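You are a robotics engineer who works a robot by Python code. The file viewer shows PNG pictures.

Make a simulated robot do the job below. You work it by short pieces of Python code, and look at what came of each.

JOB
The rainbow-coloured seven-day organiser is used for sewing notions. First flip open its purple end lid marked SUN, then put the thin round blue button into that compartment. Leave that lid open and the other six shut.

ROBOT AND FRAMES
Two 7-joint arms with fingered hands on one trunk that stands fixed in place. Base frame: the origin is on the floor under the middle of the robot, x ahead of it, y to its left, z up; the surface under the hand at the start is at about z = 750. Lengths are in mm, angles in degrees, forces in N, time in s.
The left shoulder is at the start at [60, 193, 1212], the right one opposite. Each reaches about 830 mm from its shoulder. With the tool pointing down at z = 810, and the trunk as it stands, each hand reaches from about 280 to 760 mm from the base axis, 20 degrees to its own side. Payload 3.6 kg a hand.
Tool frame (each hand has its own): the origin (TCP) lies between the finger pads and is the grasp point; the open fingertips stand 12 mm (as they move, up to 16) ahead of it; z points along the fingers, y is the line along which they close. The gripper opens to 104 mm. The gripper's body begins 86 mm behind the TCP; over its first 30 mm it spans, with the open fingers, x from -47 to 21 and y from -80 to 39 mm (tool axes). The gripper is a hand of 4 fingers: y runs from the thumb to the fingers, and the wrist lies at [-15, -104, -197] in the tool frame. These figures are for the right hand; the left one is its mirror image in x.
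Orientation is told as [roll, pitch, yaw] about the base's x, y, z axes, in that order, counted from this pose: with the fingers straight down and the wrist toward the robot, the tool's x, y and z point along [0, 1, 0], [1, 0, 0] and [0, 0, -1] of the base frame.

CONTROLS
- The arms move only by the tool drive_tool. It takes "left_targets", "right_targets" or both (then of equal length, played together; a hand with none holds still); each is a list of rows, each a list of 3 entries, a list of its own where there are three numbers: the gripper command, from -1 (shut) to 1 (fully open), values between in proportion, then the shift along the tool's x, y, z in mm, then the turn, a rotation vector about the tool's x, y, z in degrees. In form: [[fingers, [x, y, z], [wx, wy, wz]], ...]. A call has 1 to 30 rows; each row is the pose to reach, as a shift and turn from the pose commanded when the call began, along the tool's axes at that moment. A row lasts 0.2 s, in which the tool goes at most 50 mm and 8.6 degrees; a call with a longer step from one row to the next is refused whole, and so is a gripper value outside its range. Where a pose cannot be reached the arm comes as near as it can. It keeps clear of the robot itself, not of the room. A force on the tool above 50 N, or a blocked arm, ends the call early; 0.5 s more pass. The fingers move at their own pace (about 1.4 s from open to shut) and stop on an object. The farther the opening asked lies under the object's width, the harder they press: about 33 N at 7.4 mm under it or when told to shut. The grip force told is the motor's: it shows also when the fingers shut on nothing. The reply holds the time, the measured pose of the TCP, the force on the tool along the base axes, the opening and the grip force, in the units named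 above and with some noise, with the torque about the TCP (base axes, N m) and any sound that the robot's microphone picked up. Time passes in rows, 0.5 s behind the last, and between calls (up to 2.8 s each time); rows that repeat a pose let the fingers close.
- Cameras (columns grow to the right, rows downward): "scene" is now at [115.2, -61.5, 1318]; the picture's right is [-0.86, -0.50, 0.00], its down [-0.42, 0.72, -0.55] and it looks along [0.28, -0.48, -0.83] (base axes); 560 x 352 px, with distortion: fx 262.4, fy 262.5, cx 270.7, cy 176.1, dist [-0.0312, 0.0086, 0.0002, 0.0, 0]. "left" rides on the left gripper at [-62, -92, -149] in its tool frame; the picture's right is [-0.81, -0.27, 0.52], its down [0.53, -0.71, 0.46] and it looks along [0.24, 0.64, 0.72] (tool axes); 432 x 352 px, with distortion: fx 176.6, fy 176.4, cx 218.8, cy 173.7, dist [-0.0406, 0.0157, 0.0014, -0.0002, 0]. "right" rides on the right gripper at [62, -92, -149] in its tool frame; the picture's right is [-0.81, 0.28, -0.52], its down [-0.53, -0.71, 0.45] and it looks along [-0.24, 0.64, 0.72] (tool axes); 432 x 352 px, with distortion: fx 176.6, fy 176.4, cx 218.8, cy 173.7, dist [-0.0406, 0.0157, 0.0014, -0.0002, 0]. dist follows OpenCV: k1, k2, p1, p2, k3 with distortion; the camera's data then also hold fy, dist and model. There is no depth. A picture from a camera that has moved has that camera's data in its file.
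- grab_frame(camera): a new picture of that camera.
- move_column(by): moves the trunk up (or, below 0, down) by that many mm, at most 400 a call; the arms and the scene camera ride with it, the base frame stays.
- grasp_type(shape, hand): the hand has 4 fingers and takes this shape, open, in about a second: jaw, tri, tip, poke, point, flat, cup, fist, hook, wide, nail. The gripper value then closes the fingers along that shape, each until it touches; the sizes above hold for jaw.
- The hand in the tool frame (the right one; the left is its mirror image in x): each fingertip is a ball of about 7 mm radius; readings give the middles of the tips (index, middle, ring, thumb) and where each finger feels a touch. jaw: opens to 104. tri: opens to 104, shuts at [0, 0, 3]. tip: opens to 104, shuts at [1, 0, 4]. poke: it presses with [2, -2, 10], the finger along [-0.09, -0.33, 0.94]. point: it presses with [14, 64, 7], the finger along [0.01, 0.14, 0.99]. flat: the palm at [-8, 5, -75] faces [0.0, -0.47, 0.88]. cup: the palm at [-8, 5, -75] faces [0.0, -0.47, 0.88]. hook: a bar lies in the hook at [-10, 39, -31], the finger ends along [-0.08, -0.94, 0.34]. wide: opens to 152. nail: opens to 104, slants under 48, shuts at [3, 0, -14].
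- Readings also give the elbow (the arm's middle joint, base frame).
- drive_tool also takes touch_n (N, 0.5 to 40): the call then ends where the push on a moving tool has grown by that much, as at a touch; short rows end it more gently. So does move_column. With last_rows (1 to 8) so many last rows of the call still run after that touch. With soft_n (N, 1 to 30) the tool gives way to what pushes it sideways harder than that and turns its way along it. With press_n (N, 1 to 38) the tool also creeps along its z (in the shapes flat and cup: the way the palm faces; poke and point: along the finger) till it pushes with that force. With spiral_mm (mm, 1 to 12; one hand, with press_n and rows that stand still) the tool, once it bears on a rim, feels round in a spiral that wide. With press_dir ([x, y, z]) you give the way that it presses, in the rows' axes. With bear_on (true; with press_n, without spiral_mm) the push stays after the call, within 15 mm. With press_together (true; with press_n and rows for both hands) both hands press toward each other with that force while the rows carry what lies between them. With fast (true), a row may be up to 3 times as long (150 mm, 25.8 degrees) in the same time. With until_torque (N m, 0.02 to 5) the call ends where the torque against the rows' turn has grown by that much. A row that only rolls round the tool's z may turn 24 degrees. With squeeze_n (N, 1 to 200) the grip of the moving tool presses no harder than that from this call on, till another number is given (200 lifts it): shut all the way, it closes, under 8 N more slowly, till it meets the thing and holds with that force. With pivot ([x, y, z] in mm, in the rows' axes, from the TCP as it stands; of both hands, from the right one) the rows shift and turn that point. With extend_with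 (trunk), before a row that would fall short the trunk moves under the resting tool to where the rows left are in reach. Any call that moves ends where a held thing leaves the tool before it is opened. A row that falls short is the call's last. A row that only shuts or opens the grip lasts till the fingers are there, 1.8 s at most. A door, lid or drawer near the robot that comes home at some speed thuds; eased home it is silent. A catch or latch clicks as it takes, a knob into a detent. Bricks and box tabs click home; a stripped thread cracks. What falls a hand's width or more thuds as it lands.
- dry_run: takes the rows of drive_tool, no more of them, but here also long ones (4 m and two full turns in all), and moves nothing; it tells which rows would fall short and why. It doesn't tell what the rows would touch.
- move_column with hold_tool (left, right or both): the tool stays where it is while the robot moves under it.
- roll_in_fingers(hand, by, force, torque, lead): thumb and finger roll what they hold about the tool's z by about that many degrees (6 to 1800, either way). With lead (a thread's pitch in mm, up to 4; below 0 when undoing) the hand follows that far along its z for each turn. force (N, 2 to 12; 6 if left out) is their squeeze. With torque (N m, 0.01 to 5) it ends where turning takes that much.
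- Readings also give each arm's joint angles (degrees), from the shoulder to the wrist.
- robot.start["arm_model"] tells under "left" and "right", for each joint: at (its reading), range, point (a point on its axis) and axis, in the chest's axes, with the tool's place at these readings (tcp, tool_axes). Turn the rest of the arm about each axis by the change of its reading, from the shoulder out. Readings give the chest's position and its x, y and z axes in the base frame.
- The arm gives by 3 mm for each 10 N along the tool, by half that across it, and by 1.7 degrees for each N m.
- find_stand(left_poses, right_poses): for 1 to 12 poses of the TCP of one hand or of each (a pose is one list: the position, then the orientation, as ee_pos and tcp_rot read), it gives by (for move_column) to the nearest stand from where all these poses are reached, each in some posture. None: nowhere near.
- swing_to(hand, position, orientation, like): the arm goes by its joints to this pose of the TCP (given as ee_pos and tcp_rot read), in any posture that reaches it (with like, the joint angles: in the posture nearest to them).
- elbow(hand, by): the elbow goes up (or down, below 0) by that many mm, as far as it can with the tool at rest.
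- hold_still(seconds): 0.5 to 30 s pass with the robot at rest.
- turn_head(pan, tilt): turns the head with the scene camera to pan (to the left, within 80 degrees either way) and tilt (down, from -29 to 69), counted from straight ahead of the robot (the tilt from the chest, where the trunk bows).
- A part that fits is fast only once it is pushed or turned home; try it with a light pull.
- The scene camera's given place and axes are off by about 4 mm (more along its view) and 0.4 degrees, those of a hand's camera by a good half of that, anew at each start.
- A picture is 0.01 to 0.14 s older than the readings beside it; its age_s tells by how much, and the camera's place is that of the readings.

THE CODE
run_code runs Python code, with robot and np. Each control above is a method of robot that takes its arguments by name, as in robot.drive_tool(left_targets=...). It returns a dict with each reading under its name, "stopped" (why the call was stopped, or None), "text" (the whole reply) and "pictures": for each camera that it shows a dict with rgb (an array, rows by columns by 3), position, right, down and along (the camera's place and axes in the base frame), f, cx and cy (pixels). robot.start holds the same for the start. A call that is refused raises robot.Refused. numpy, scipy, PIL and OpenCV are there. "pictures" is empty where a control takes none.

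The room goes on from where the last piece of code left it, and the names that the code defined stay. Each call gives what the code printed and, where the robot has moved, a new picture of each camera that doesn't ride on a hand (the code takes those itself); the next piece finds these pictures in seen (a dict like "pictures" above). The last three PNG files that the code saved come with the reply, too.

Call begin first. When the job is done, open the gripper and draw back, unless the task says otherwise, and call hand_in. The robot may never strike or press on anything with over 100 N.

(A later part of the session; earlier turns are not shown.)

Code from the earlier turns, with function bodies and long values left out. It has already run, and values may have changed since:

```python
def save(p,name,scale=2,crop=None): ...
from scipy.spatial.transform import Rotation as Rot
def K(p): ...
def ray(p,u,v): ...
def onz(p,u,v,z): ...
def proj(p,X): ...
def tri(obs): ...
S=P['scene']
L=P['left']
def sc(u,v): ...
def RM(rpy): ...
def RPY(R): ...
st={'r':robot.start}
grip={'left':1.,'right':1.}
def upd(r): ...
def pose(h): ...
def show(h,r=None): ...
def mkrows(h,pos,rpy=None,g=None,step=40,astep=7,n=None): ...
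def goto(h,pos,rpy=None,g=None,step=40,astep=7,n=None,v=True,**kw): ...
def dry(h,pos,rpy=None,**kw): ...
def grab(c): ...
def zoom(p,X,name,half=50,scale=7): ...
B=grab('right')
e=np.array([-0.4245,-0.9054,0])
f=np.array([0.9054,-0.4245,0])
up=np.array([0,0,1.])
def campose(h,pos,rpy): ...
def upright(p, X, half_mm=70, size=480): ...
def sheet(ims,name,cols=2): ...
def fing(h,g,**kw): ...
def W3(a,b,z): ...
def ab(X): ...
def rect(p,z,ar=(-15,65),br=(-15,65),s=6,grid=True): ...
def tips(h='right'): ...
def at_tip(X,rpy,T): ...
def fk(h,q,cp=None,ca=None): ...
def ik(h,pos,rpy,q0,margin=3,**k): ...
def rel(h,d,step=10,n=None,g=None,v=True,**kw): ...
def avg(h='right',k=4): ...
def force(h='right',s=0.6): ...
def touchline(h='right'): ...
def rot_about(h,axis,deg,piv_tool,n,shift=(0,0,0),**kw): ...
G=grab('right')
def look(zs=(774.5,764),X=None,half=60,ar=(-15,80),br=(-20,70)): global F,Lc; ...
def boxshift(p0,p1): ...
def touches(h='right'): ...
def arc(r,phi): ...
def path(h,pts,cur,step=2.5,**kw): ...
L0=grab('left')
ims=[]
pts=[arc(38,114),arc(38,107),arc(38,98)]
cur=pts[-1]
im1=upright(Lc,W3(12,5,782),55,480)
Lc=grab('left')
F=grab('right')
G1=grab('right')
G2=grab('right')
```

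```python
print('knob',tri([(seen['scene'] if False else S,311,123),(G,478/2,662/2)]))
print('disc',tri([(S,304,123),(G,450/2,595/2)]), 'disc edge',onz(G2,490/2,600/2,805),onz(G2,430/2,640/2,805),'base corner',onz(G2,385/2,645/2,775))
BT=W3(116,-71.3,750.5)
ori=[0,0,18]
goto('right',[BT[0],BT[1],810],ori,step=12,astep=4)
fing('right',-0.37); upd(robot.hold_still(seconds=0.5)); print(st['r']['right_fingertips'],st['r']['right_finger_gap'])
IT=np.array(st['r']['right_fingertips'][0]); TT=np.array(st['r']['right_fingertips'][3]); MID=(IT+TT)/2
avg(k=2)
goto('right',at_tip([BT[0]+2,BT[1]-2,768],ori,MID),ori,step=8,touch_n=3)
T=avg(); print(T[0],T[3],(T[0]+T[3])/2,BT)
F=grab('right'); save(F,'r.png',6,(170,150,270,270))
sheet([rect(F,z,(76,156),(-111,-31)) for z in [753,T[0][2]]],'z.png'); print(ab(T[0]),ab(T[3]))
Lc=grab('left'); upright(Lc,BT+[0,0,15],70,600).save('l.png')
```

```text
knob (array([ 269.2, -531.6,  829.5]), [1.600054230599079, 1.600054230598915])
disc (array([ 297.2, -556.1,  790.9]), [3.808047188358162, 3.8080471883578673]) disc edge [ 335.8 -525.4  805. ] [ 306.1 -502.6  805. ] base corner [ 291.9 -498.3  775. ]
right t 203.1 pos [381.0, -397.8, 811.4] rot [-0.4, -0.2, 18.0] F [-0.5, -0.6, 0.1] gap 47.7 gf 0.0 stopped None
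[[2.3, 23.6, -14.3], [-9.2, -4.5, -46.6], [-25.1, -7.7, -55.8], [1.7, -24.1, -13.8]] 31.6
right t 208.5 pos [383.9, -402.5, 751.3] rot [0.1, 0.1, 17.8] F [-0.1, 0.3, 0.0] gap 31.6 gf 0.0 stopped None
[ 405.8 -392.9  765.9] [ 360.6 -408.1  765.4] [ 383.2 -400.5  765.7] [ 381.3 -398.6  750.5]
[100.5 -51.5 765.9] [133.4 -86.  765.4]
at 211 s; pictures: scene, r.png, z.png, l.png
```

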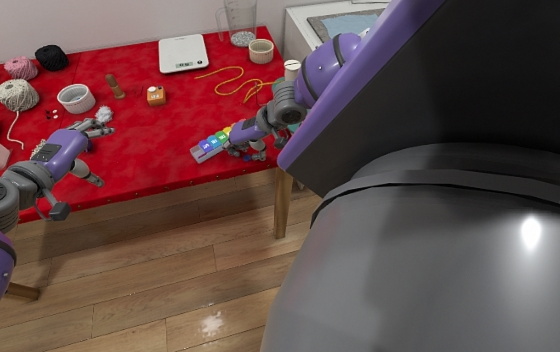

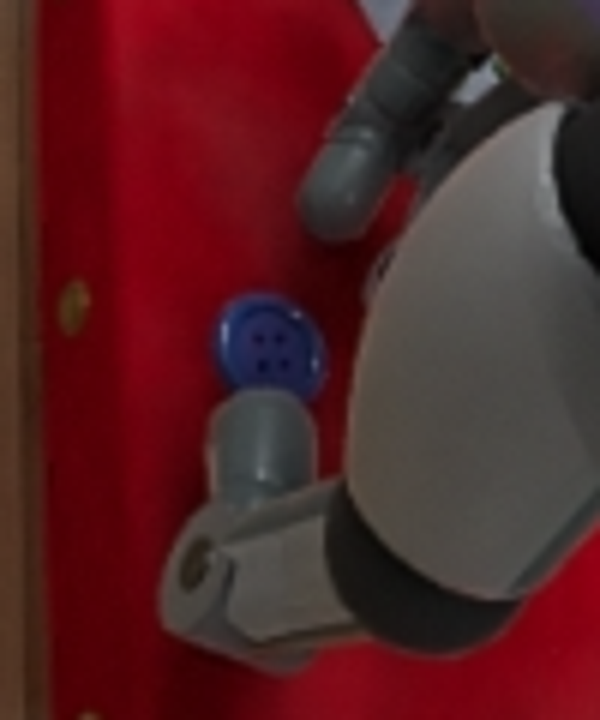

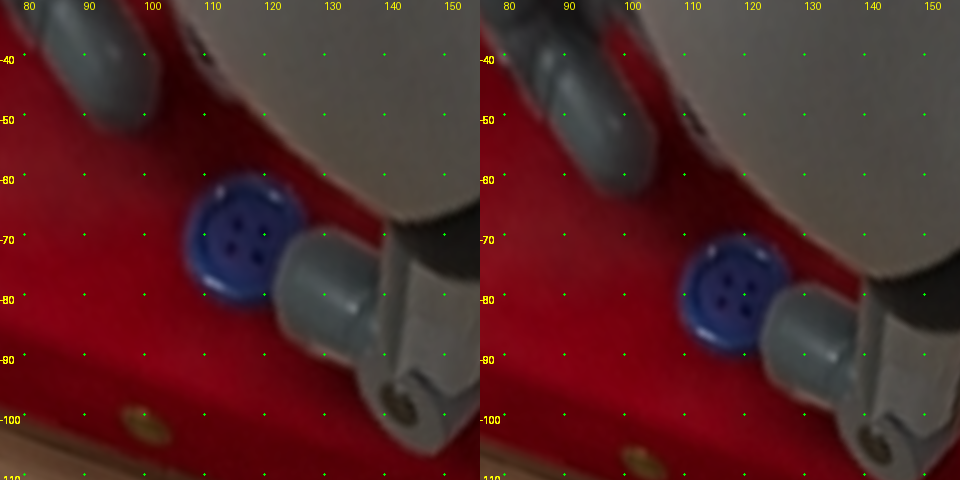

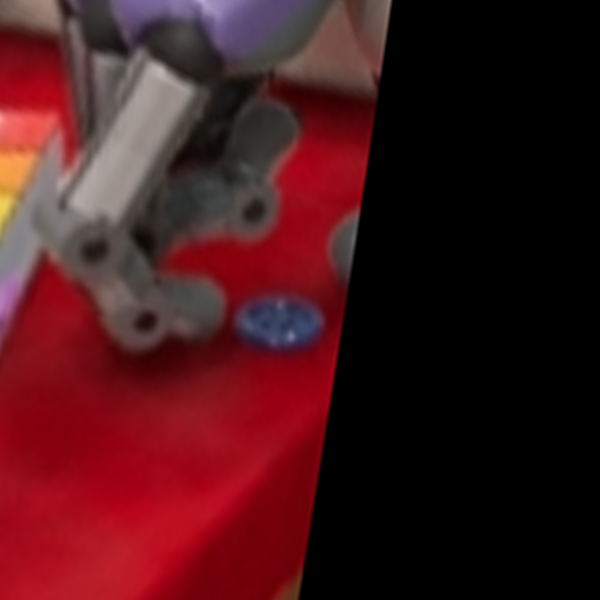

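```python
rel('right',2*e+0.5*f-3*up,n=3,v=False)
rel('right',-10*up,step=0.8,touch_n=2); print(tips()[[0,3]])
F=grab('right'); im0=rect(F,755,(76,156),(-111,-31))
r=upd(robot.drive_tool(right_targets=[[grip['right'],[0,0,0],[0,0,0]]]*4,press_n=3)); show('right')
F=grab('right'); sheet([im0,rect(F,755,(76,156),(-111,-31))],'z.png')
Lc=grab('left'); upright(Lc,BT+[0,0,10],50,600).save('l.png')
```

```text
right t 214.2 pos [385.2, -404.8, 743.2] rot [0.0, 0.1, 17.8] F [-0.5, -1.4, -0.1] gap 33.6 gf 0.1 stopped stopped in row 11 (right hand): the force on the tool changed by as much as was asked; the commanded pose now lies on the row's line, as far along as the tool got
   > right_touch: [[5.3, 18.9, -6.5], -, -, -]
[[ 406.2 -395.9  757.7]
 [ 361.  -410.9  759.5]]
right t 215.3 pos [385.0, -404.6, 743.2] rot [0.1, 0.0, 18.0] F [0.6, -0.2, 3.7] gap 32.8 gf 0.1 stopped None
   > right_touch: [[5.2, 20.1, -6.9], -, -, -]
at 215 s; pictures: scene, z.png, l.png
```

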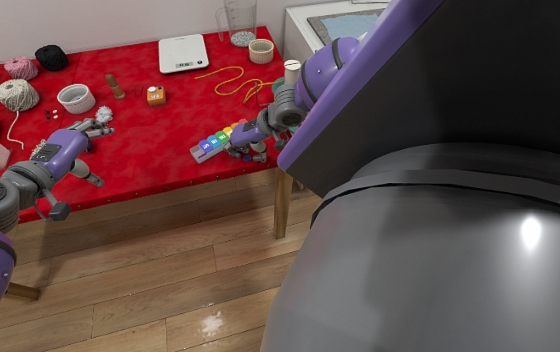

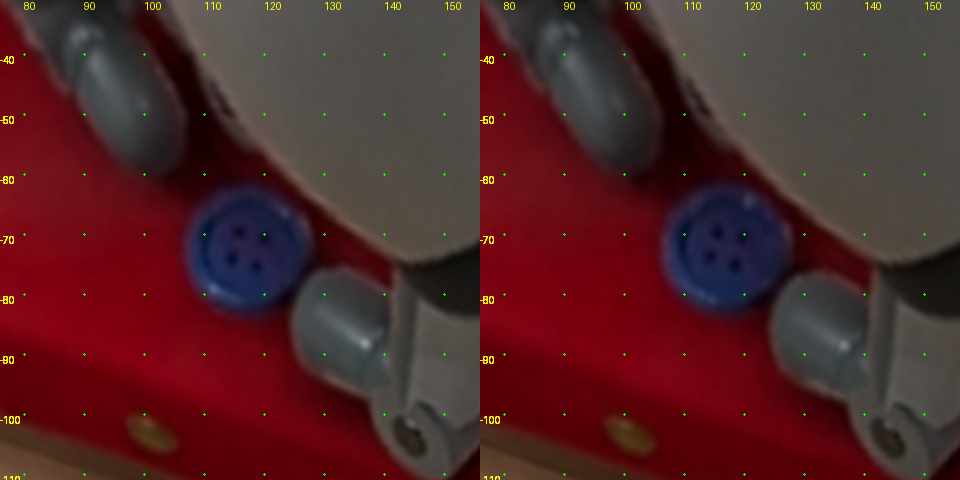

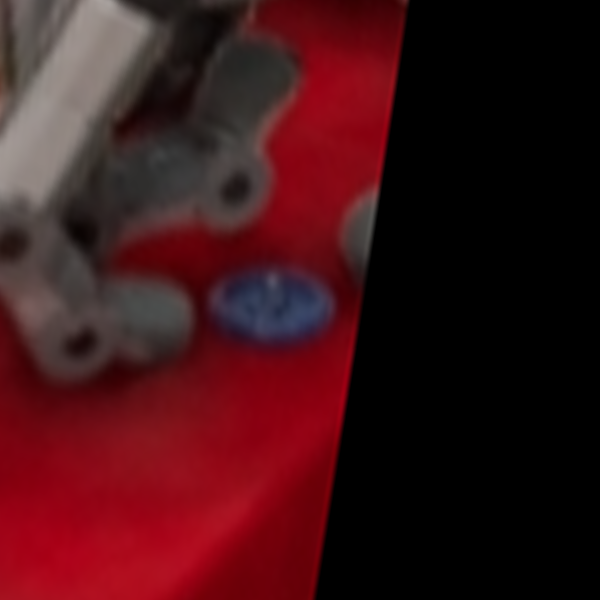

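```python
p,R=pose('right')
w=Rot.from_matrix(RM([0,0,18]).T@RM([0,-1.2,18])).as_rotvec(degrees=True); print(w)
r=upd(robot.drive_tool(right_targets=[[grip['right'],[0,0,0],(w*k).tolist()] for k in [.33,.66,1,1,1]],press_n=3)); show('right'); print(r['right_fingertips'])
```

```text
[-1.2 -0.   0. ]
right t 216.7 pos [384.7, -404.7, 743.3] rot [0.3, -1.0, 18.2] F [-0.3, 0.8, 2.0] gap 33.1 gf 0.1 stopped None
   > right_touch: [[5.9, 21.0, -5.9], -, -, -]
[[2.0, 24.1, -12.9], [-9.2, -4.5, -46.6], [-25.1, -7.7, -55.8], [2.7, -24.9, -14.9]]
at 217 s; pictures: scene
```

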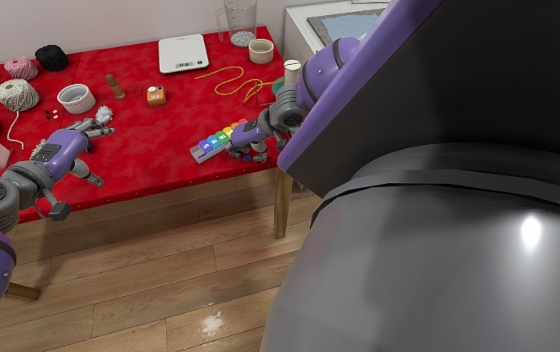

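```python
grip['right']=-1
r=upd(robot.drive_tool(right_targets=[[-1,[0,0,0],[0,0,0]]]*3,press_n=3,squeeze_n=5)); show('right'); print(r['right_fingertips'])
F=grab('right'); im0=rect(F,755,(76,156),(-111,-31))
Lc=grab('left'); sheet([im0,upright(Lc,BT+[0,0,10],50,480)],'z.png')
```

```text
right t 217.8 pos [384.4, -404.1, 742.5] rot [0.2, -0.9, 18.1] F [0.3, -1.1, 1.7] gap 16.9 gf 4.7 stopped None
   > right_touch: [[3.9, 8.9, -8.1], -, -, [2.7, -13.6, -9.7]]
[[2.0, 13.6, -13.3], [-9.2, -4.5, -46.6], [-25.1, -7.7, -55.8], [1.8, -18.3, -14.6]]
at 218 s; pictures: scene, z.png
```

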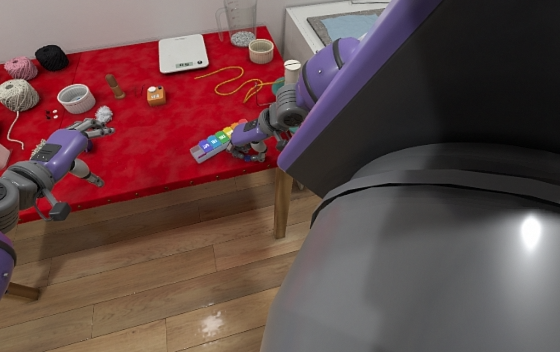

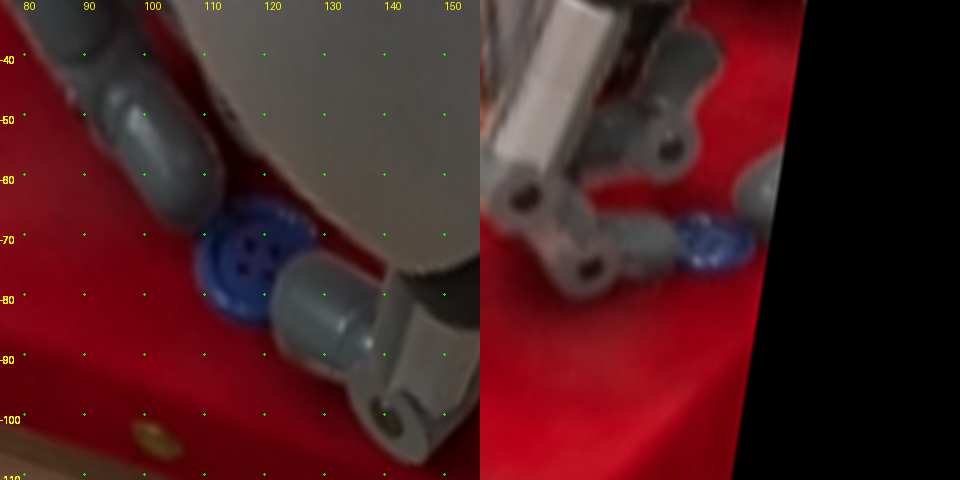

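```python
rel('right',16*up,step=4); print(st['r']['right_fingertips'])
F=grab('right'); save(F,'r.png',6,(170,150,270,270))
Lc=grab('left'); upright(Lc,BT+[0,0,15],50,600).save('l.png')
```

```text
right t 218.9 pos [383.9, -403.6, 758.9] rot [0.2, -0.9, 18.1] F [-0.4, -0.2, 0.8] gap 15.6 gf 5.0 stopped None
   > right_touch: [[0.8, 10.3, -7.7], -, -, [0.6, -12.6, -7.4]]
[[2.7, 15.0, -12.7], [-9.1, -2.9, -56.8], [-24.6, -6.0, -62.7], [2.7, -16.9, -14.6]]
at 219 s; pictures: scene, r.png, l.png
```

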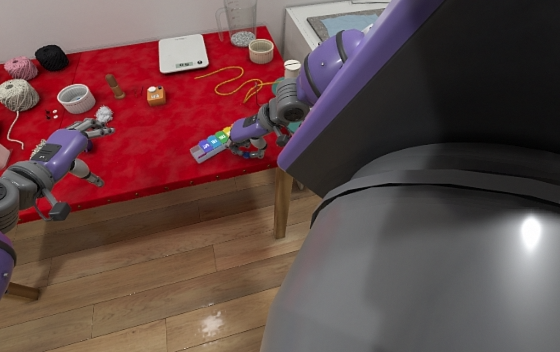

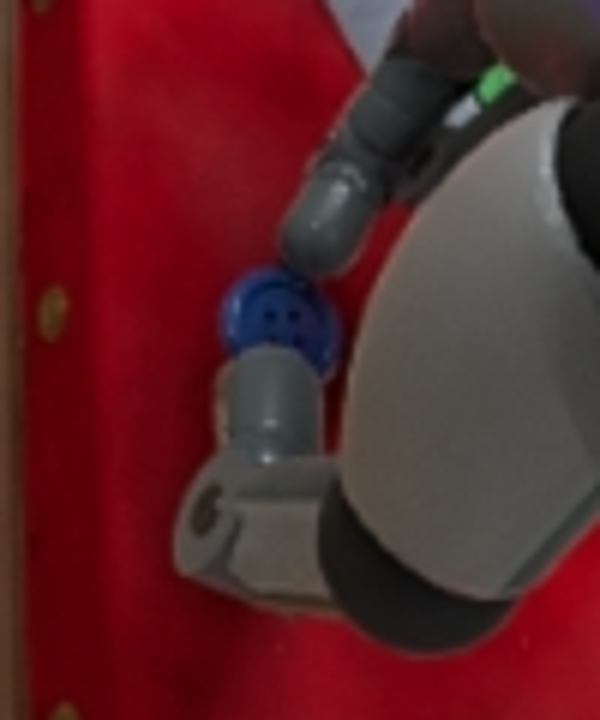

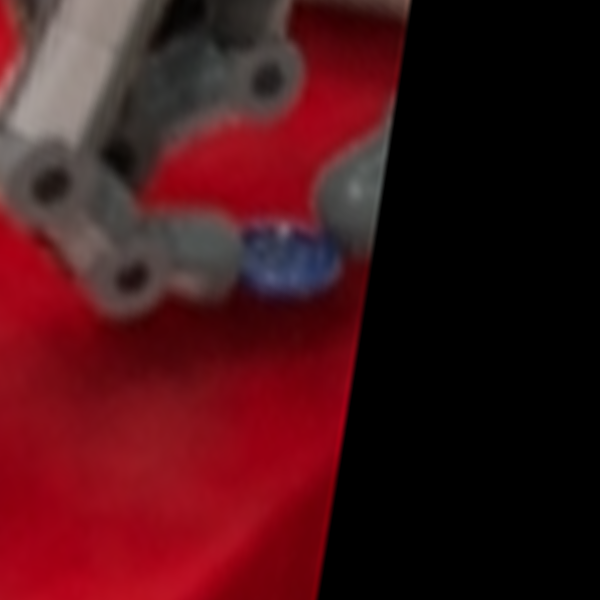

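```python
BC=np.array([1,-1.2,-7.6])
ori=[0,0,37]
p,R=pose('right')
goto('right',p+[6,-4,32],None,step=6)
goto('right',at_tip(W3(90,14,800),ori,BC),ori,step=8,astep=2.5)
goto('right',at_tip(W3(14,14,797),ori,BC),ori,step=7,touch_n=3)
T=avg(); p,R=pose('right'); Bw=p+R@BC; print(ab(Bw),ab(T[0]),ab(T[3]),touchline(),st['r']['right_finger_gap'])
F=grab('right'); save(F,'r.png',6,(150,150,270,270))
sheet([rect(F,z,(-25,55),(-30,50)) for z in [773,Bw[2]]],'z.png')
Lc=grab('left'); upright(Lc,W3(12,10,785),55,720).save('l.png')
```

```text
right t 220.4 pos [388.9, -409.2, 790.4] rot [0.2, -0.9, 18.2] F [0.3, 0.5, 0.2] gap 15.6 gf 5.4 stopped None
   > right_touch: [[1.1, 9.5, -7.7], -, -, [1.0, -10.9, -6.6]]
right t 223.0 pos [472.0, -410.0, 793.4] rot [0.1, -0.5, 36.9] F [0.1, -0.2, 0.5] gap 15.6 gf 5.1 stopped None
   > right_touch: [[0.5, 10.1, -8.7], -, -, [0.4, -11.7, -6.6]]
right t 226.5 pos [503.6, -341.6, 787.4] rot [-0.3, -0.1, 36.8] F [-0.1, 0.1, -0.2] gap 15.5 gf 5.0 stopped None
   > right_touch: [[1.0, 9.9, -7.5], -, -, [1.2, -10.1, -7.3]]
[ 13.2  14.  795.1] [ -2.   20.1 800.1] [ 26.7   5.9 803. ] ['right_touch: [[1.1, 9.5, -8.2], -, -, [1.0, -11.1, -7.7]]'] 15.5
at 229 s; pictures: scene, r.png, z.png, l.png
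```

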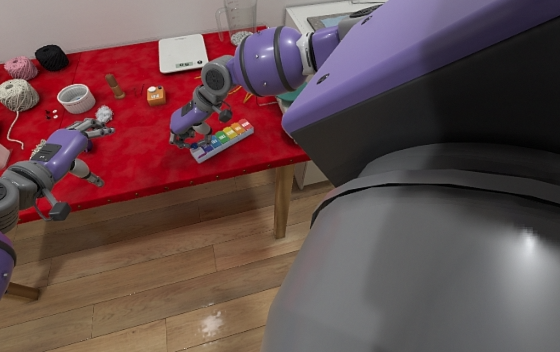

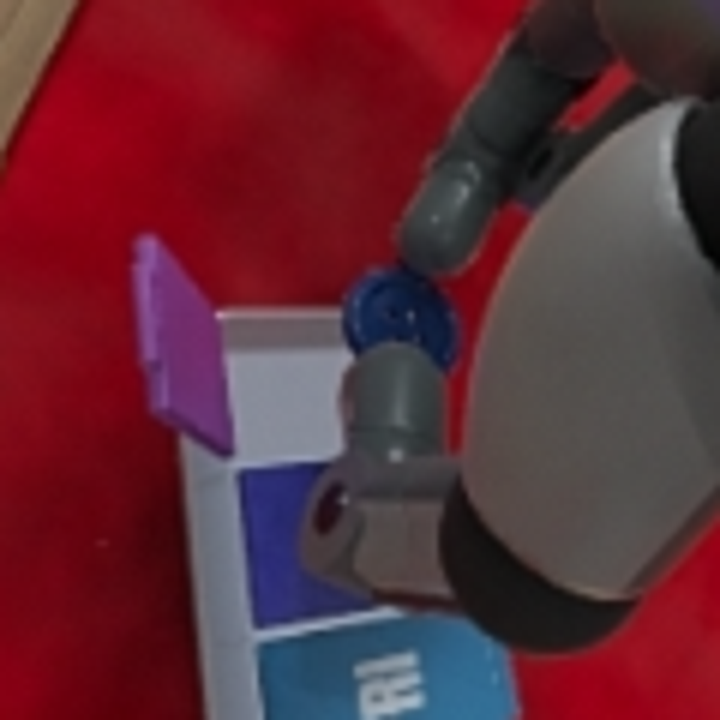

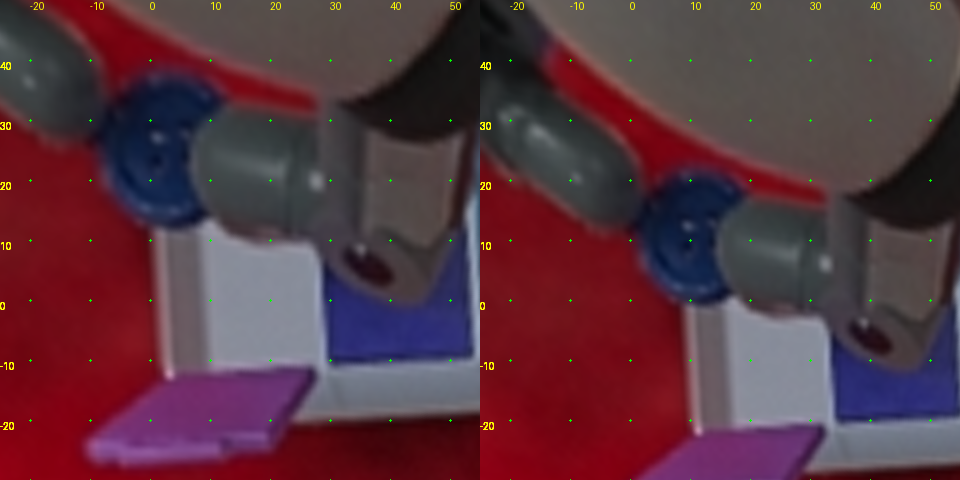

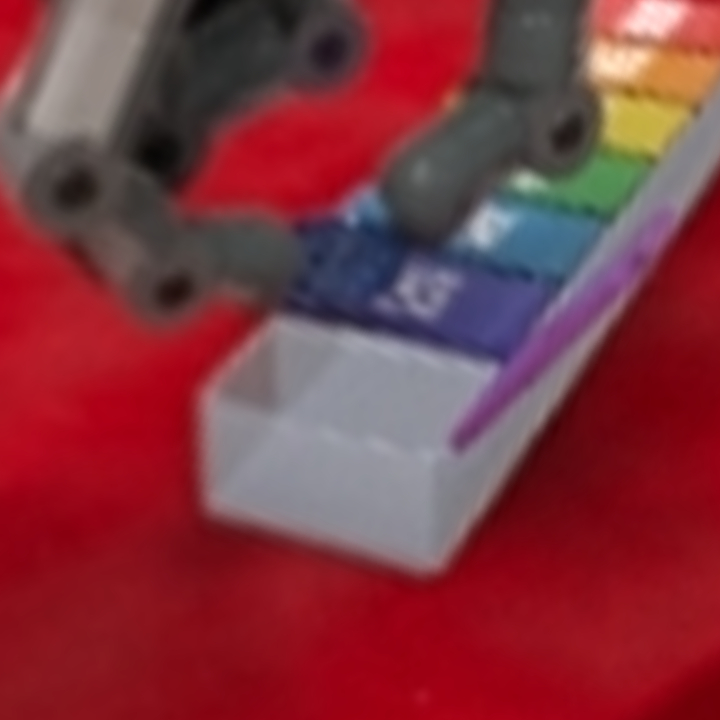

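```python
L0=grab('left')
rel('right',2.7*e-16*up,step=2,touch_n=2.5)
T=avg(); p,R=pose('right'); Bw=p+R@BC; print(ab(Bw),touchline(),st['r']['right_finger_gap'])
F=grab('right'); save(F,'r.png',6,(150,150,270,270))
sheet([rect(F,z,(-15,45),(-20,40),8) for z in [773,Bw[2]]],'z.png')
Lc=grab('left'); upright(Lc,W3(12,10,780),50,720).save('l.png'); print(boxshift(L0,Lc))
```

```text
right t 230.6 pos [502.1, -344.9, 771.8] rot [-0.2, 0.5, 36.8] F [-0.2, 0.1, 0.2] gap 15.5 gf 5.4 stopped None
   > right_touch: [[1.5, 10.7, -8.3], -, -, [-0.1, -11.5, -7.5]]
[ 16.9  13.8 779.4] ['right_touch: [[1.4, 10.3, -6.7], -, -, [1.8, -12.7, -7.2]]'] 15.3
[0.01, 0.01]
at 233 s; pictures: scene, r.png, z.png, l.png
```

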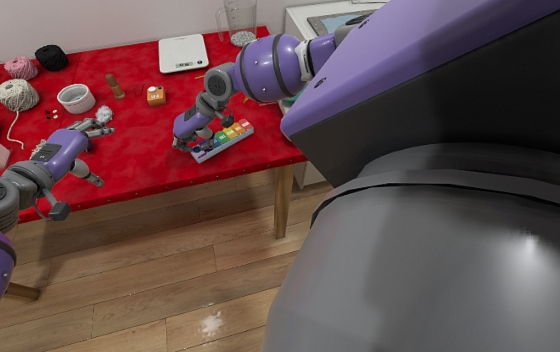

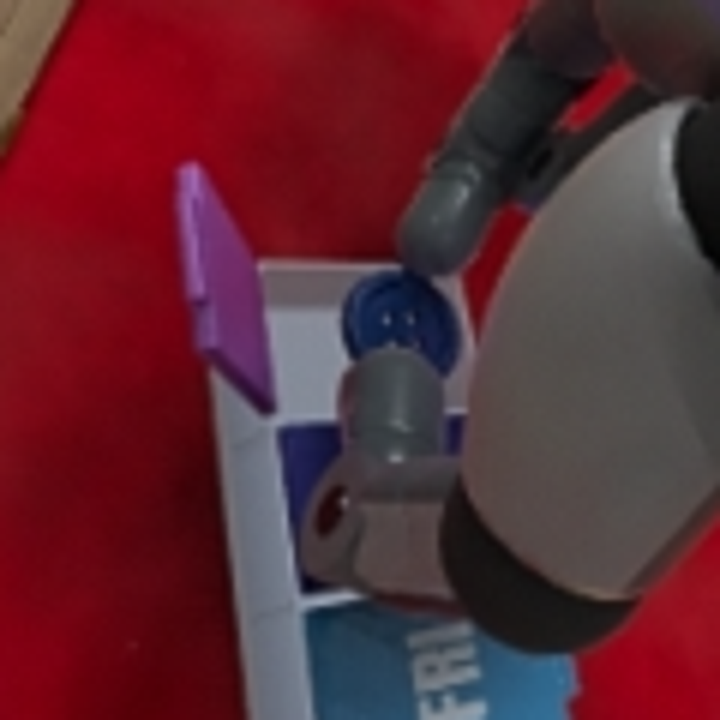

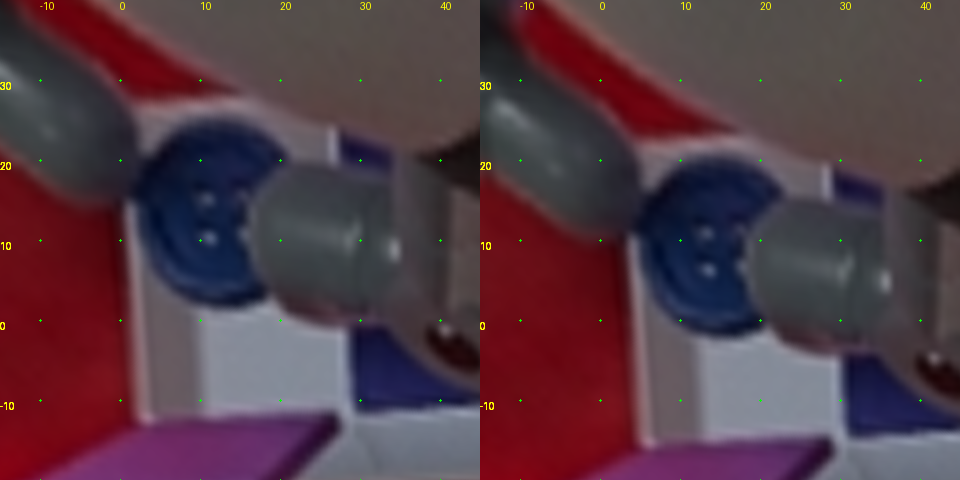

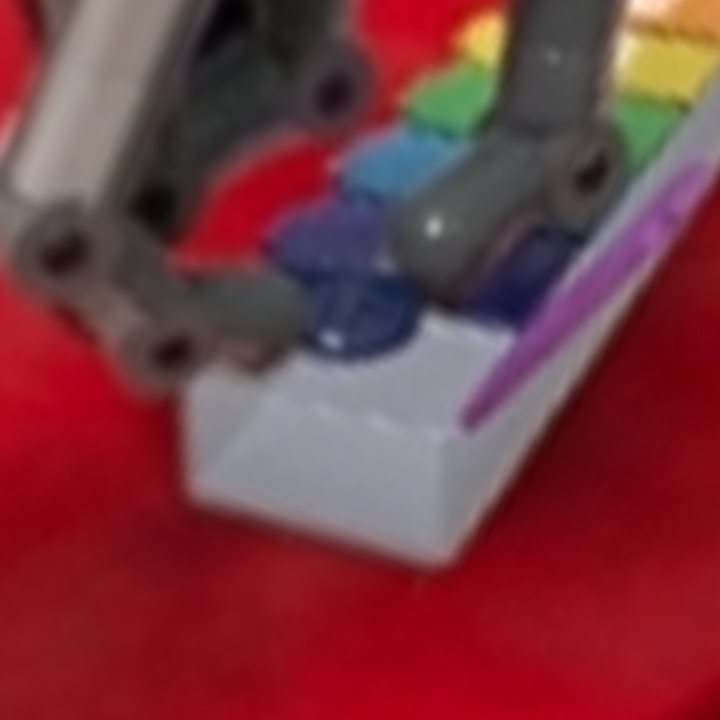

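```python
rel('right',-0.7*e-2.3*up,step=0.6,touch_n=1.8)
r=fing('right',-0.48); show('right')
r=upd(robot.hold_still(seconds=0.8)); show('right')
F=grab('right'); save(F,'r.png',6,(150,150,270,270))
Lc=grab('left'); upright(Lc,W3(12,10,775),50,720).save('l.png'); print(boxshift(L0,Lc))
```

```text
right t 233.9 pos [503.7, -344.8, 768.2] rot [-0.2, 0.5, 36.8] F [0.2, -0.6, 0.0] gap 15.3 gf 5.0 stopped None
   > right_touch: [[0.9, 10.4, -7.5], -, -, [1.5, -11.8, -7.3]]
right t 235.3 pos [503.7, -344.7, 768.2] rot [-0.2, 0.5, 36.8] F [-0.7, 0.7, 0.1] gap 27.6 gf 0.0 stopped None
right t 236.1 pos [503.7, -344.7, 768.2] rot [-0.2, 0.5, 36.8] F [0.6, -0.2, 0.2] gap 27.6 gf 0.1 stopped None
[0.39, 0.31]
at 236 s; pictures: scene, r.png, l.png
```

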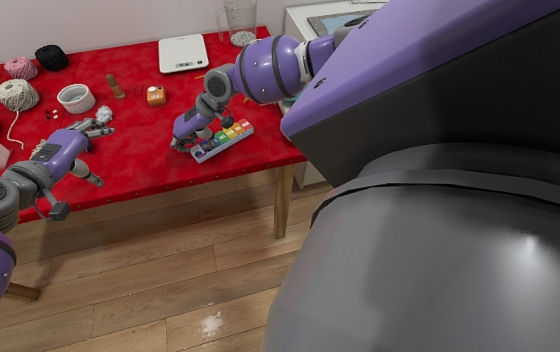

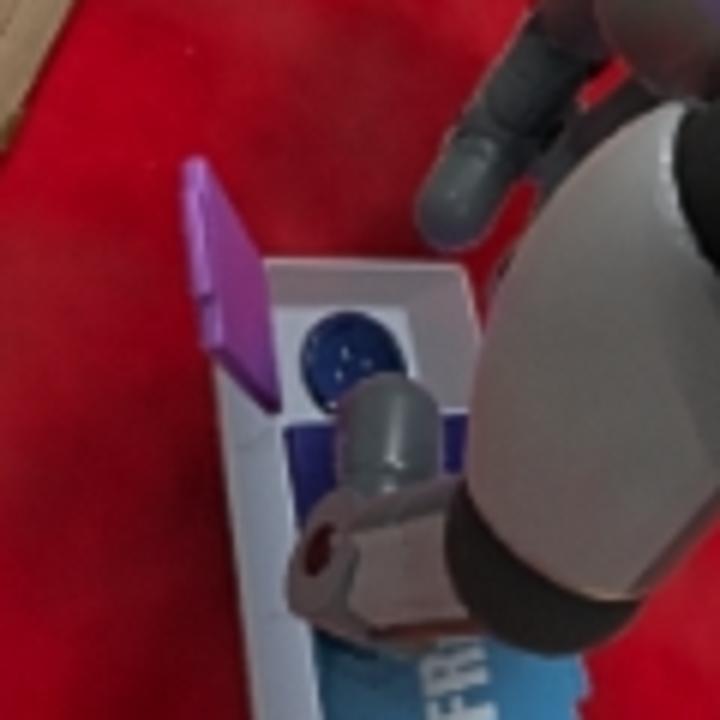

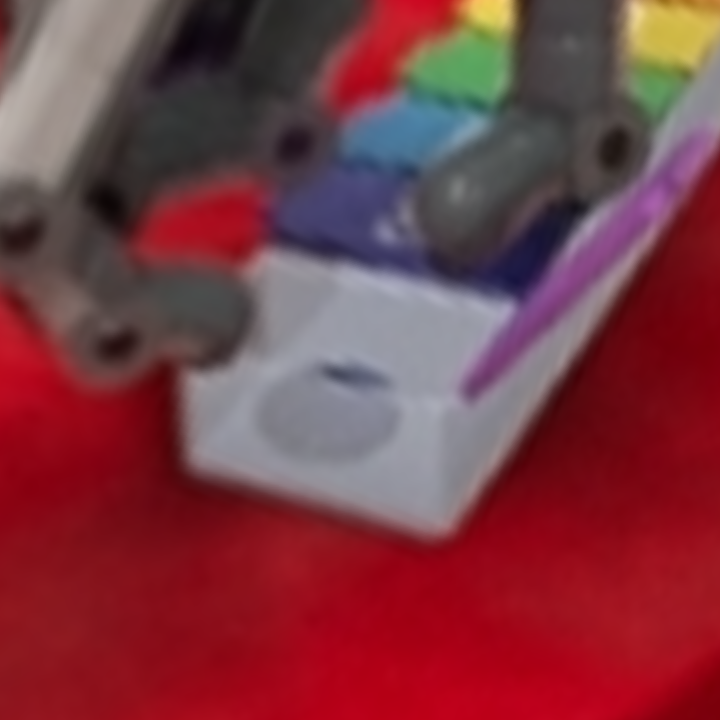

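```python
rel('right',70*up+8*f,step=10)
goto('left',[560,-120,930],[0,-25,-55],step=25)
goto('right',W3(130,95,900),[-10,15,-10],step=20,astep=6,squeeze_n=200)
fing('right',1)
avg(k=1); F=grab('right'); save(F,'r.png')
rect(F,774,(-20,200),(-50,60),4.5).save('z.png')
Xd=tri([(L,255+217/8,50+208/8),(B,120+340/8,70/8)]); print(Xd)
Lc=grab('left'); sheet([upright(Lc,W3(60,10,775),100,500),upright(F,Xd[0],60,500)],'l.png')
```

```text
right t 238.2 pos [511.3, -347.4, 839.9] rot [-0.2, 0.4, 36.8] F [0.3, 0.0, -0.1] gap 27.6 gf 0.0 stopped None
left t 239.5 pos [556.8, -120.1, 931.8] rot [-0.2, -25.1, -55.0] F [0.4, 0.5, 0.1] gap 103.5 gf 0.1 stopped None
right t 241.8 pos [524.5, -481.1, 899.8] rot [-9.9, 15.0, -9.9] F [0.0, 0.2, -0.9] gap 27.6 gf 0.1 stopped None
(array([ 968.7, -322.4,  770.4]), [3.9211260697863666, 3.9211260697864403])
at 251 s; pictures: scene, r.png, z.png, l.png
```

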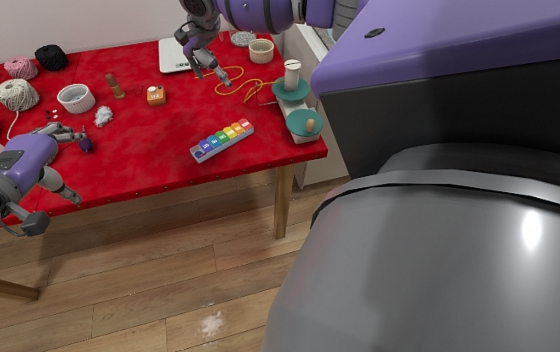

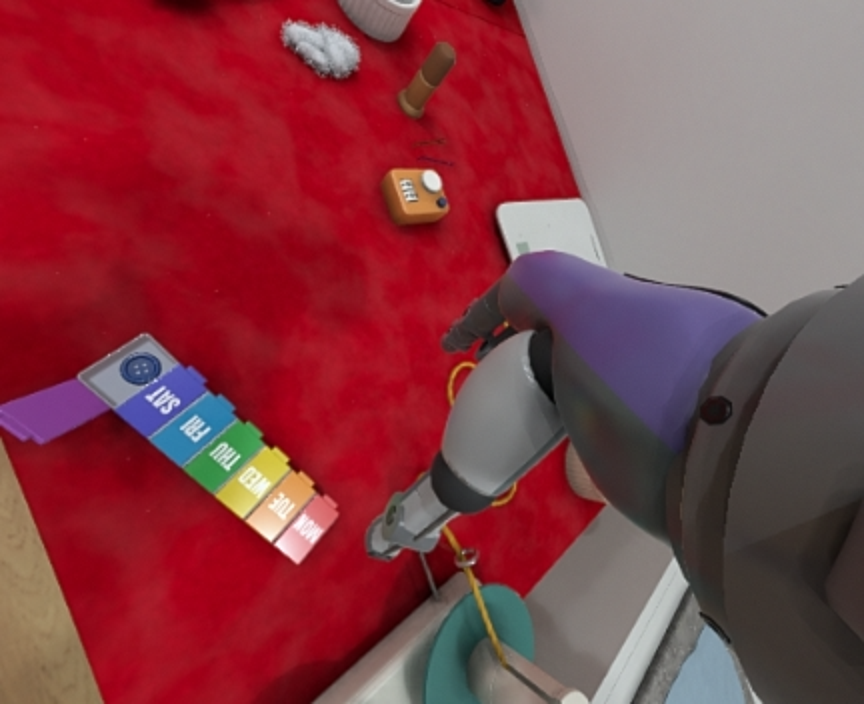

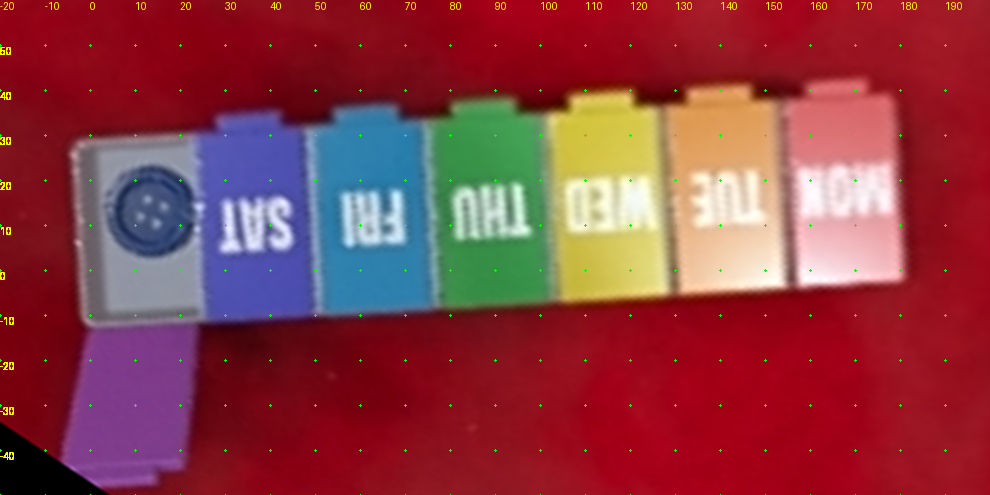

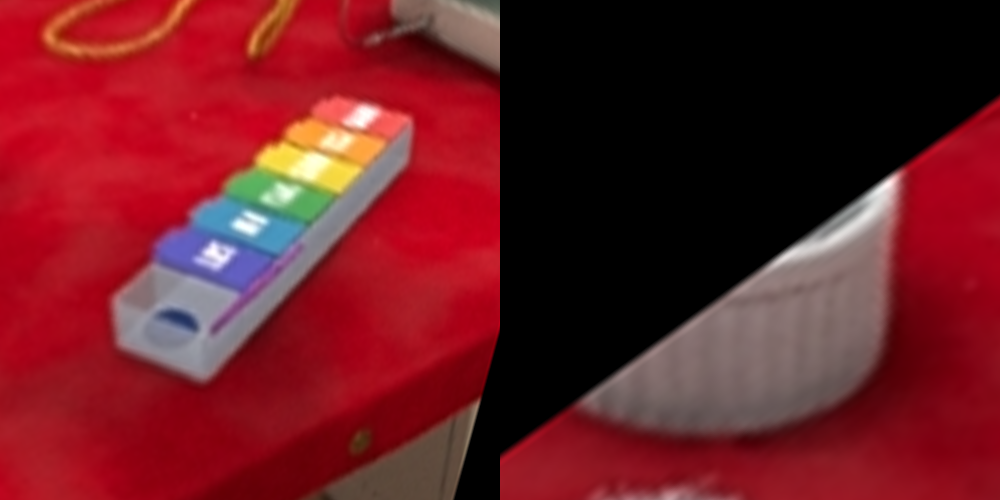

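```python
goto('right',[480,-450,1020],[0,5,0],step=25)
goto('left',[490,-50,1010],[0,-15,-35],step=25)
upd(robot.hold_still(seconds=3)); show('right'); show('left')
F=grab('right'); Sx=grab('scene')
sheet([upright(Sx,W3(90,10,775),120,600),upright(F,W3(70,10,775),120,600)],'z.png')
```

```text
right t 254.3 pos [479.2, -449.9, 1021.1] rot [-0.3, 4.8, -0.2] F [0.2, -0.1, -0.3] gap 93.4 gf 0.0 stopped None
left t 256.2 pos [491.2, -51.3, 1010.1] rot [0.3, -14.9, -35.1] F [0.2, -0.2, -0.1] gap 103.5 gf 0.1 stopped None
right t 259.5 pos [479.3, -449.8, 1021.1] rot [-0.2, 4.8, -0.2] F [0.6, 1.1, 0.3] gap 93.7 gf 0.1 stopped None
left t 259.5 pos [491.0, -51.2, 1010.3] rot [0.3, -14.9, -35.1] F [-0.3, -0.6, -0.7] gap 103.5 gf 0.0 stopped None
at 261 s; pictures: scene, z.png
```

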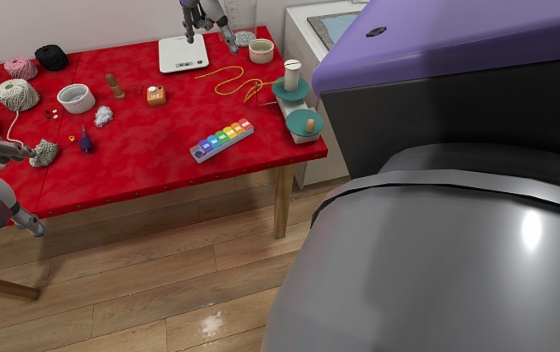

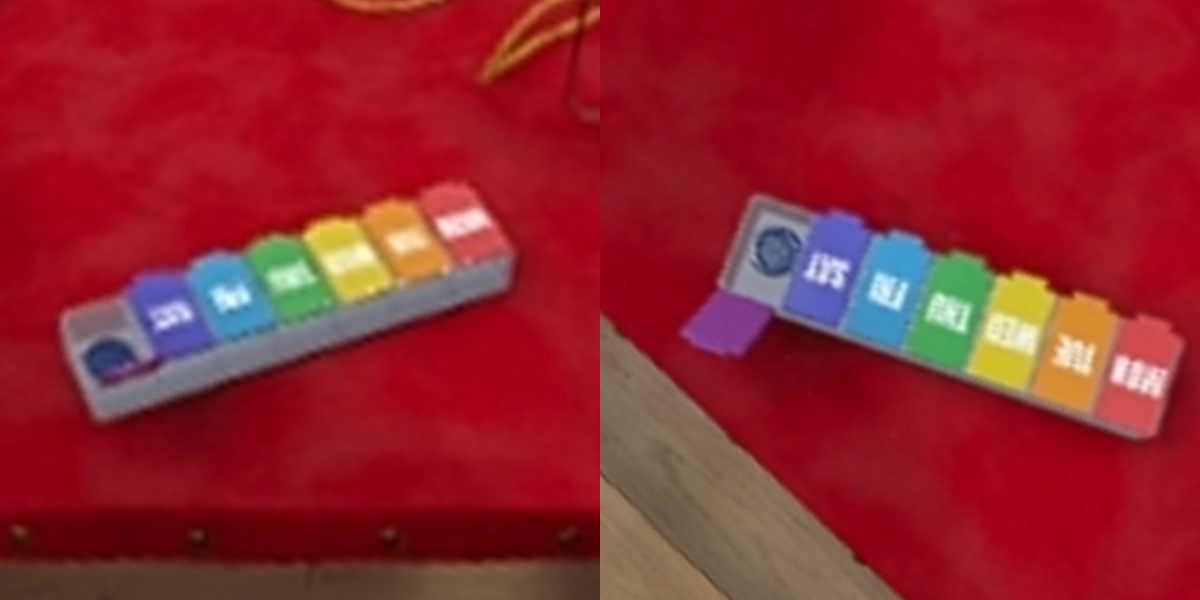

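Request:
hand_in()

```text
Handed in.
```

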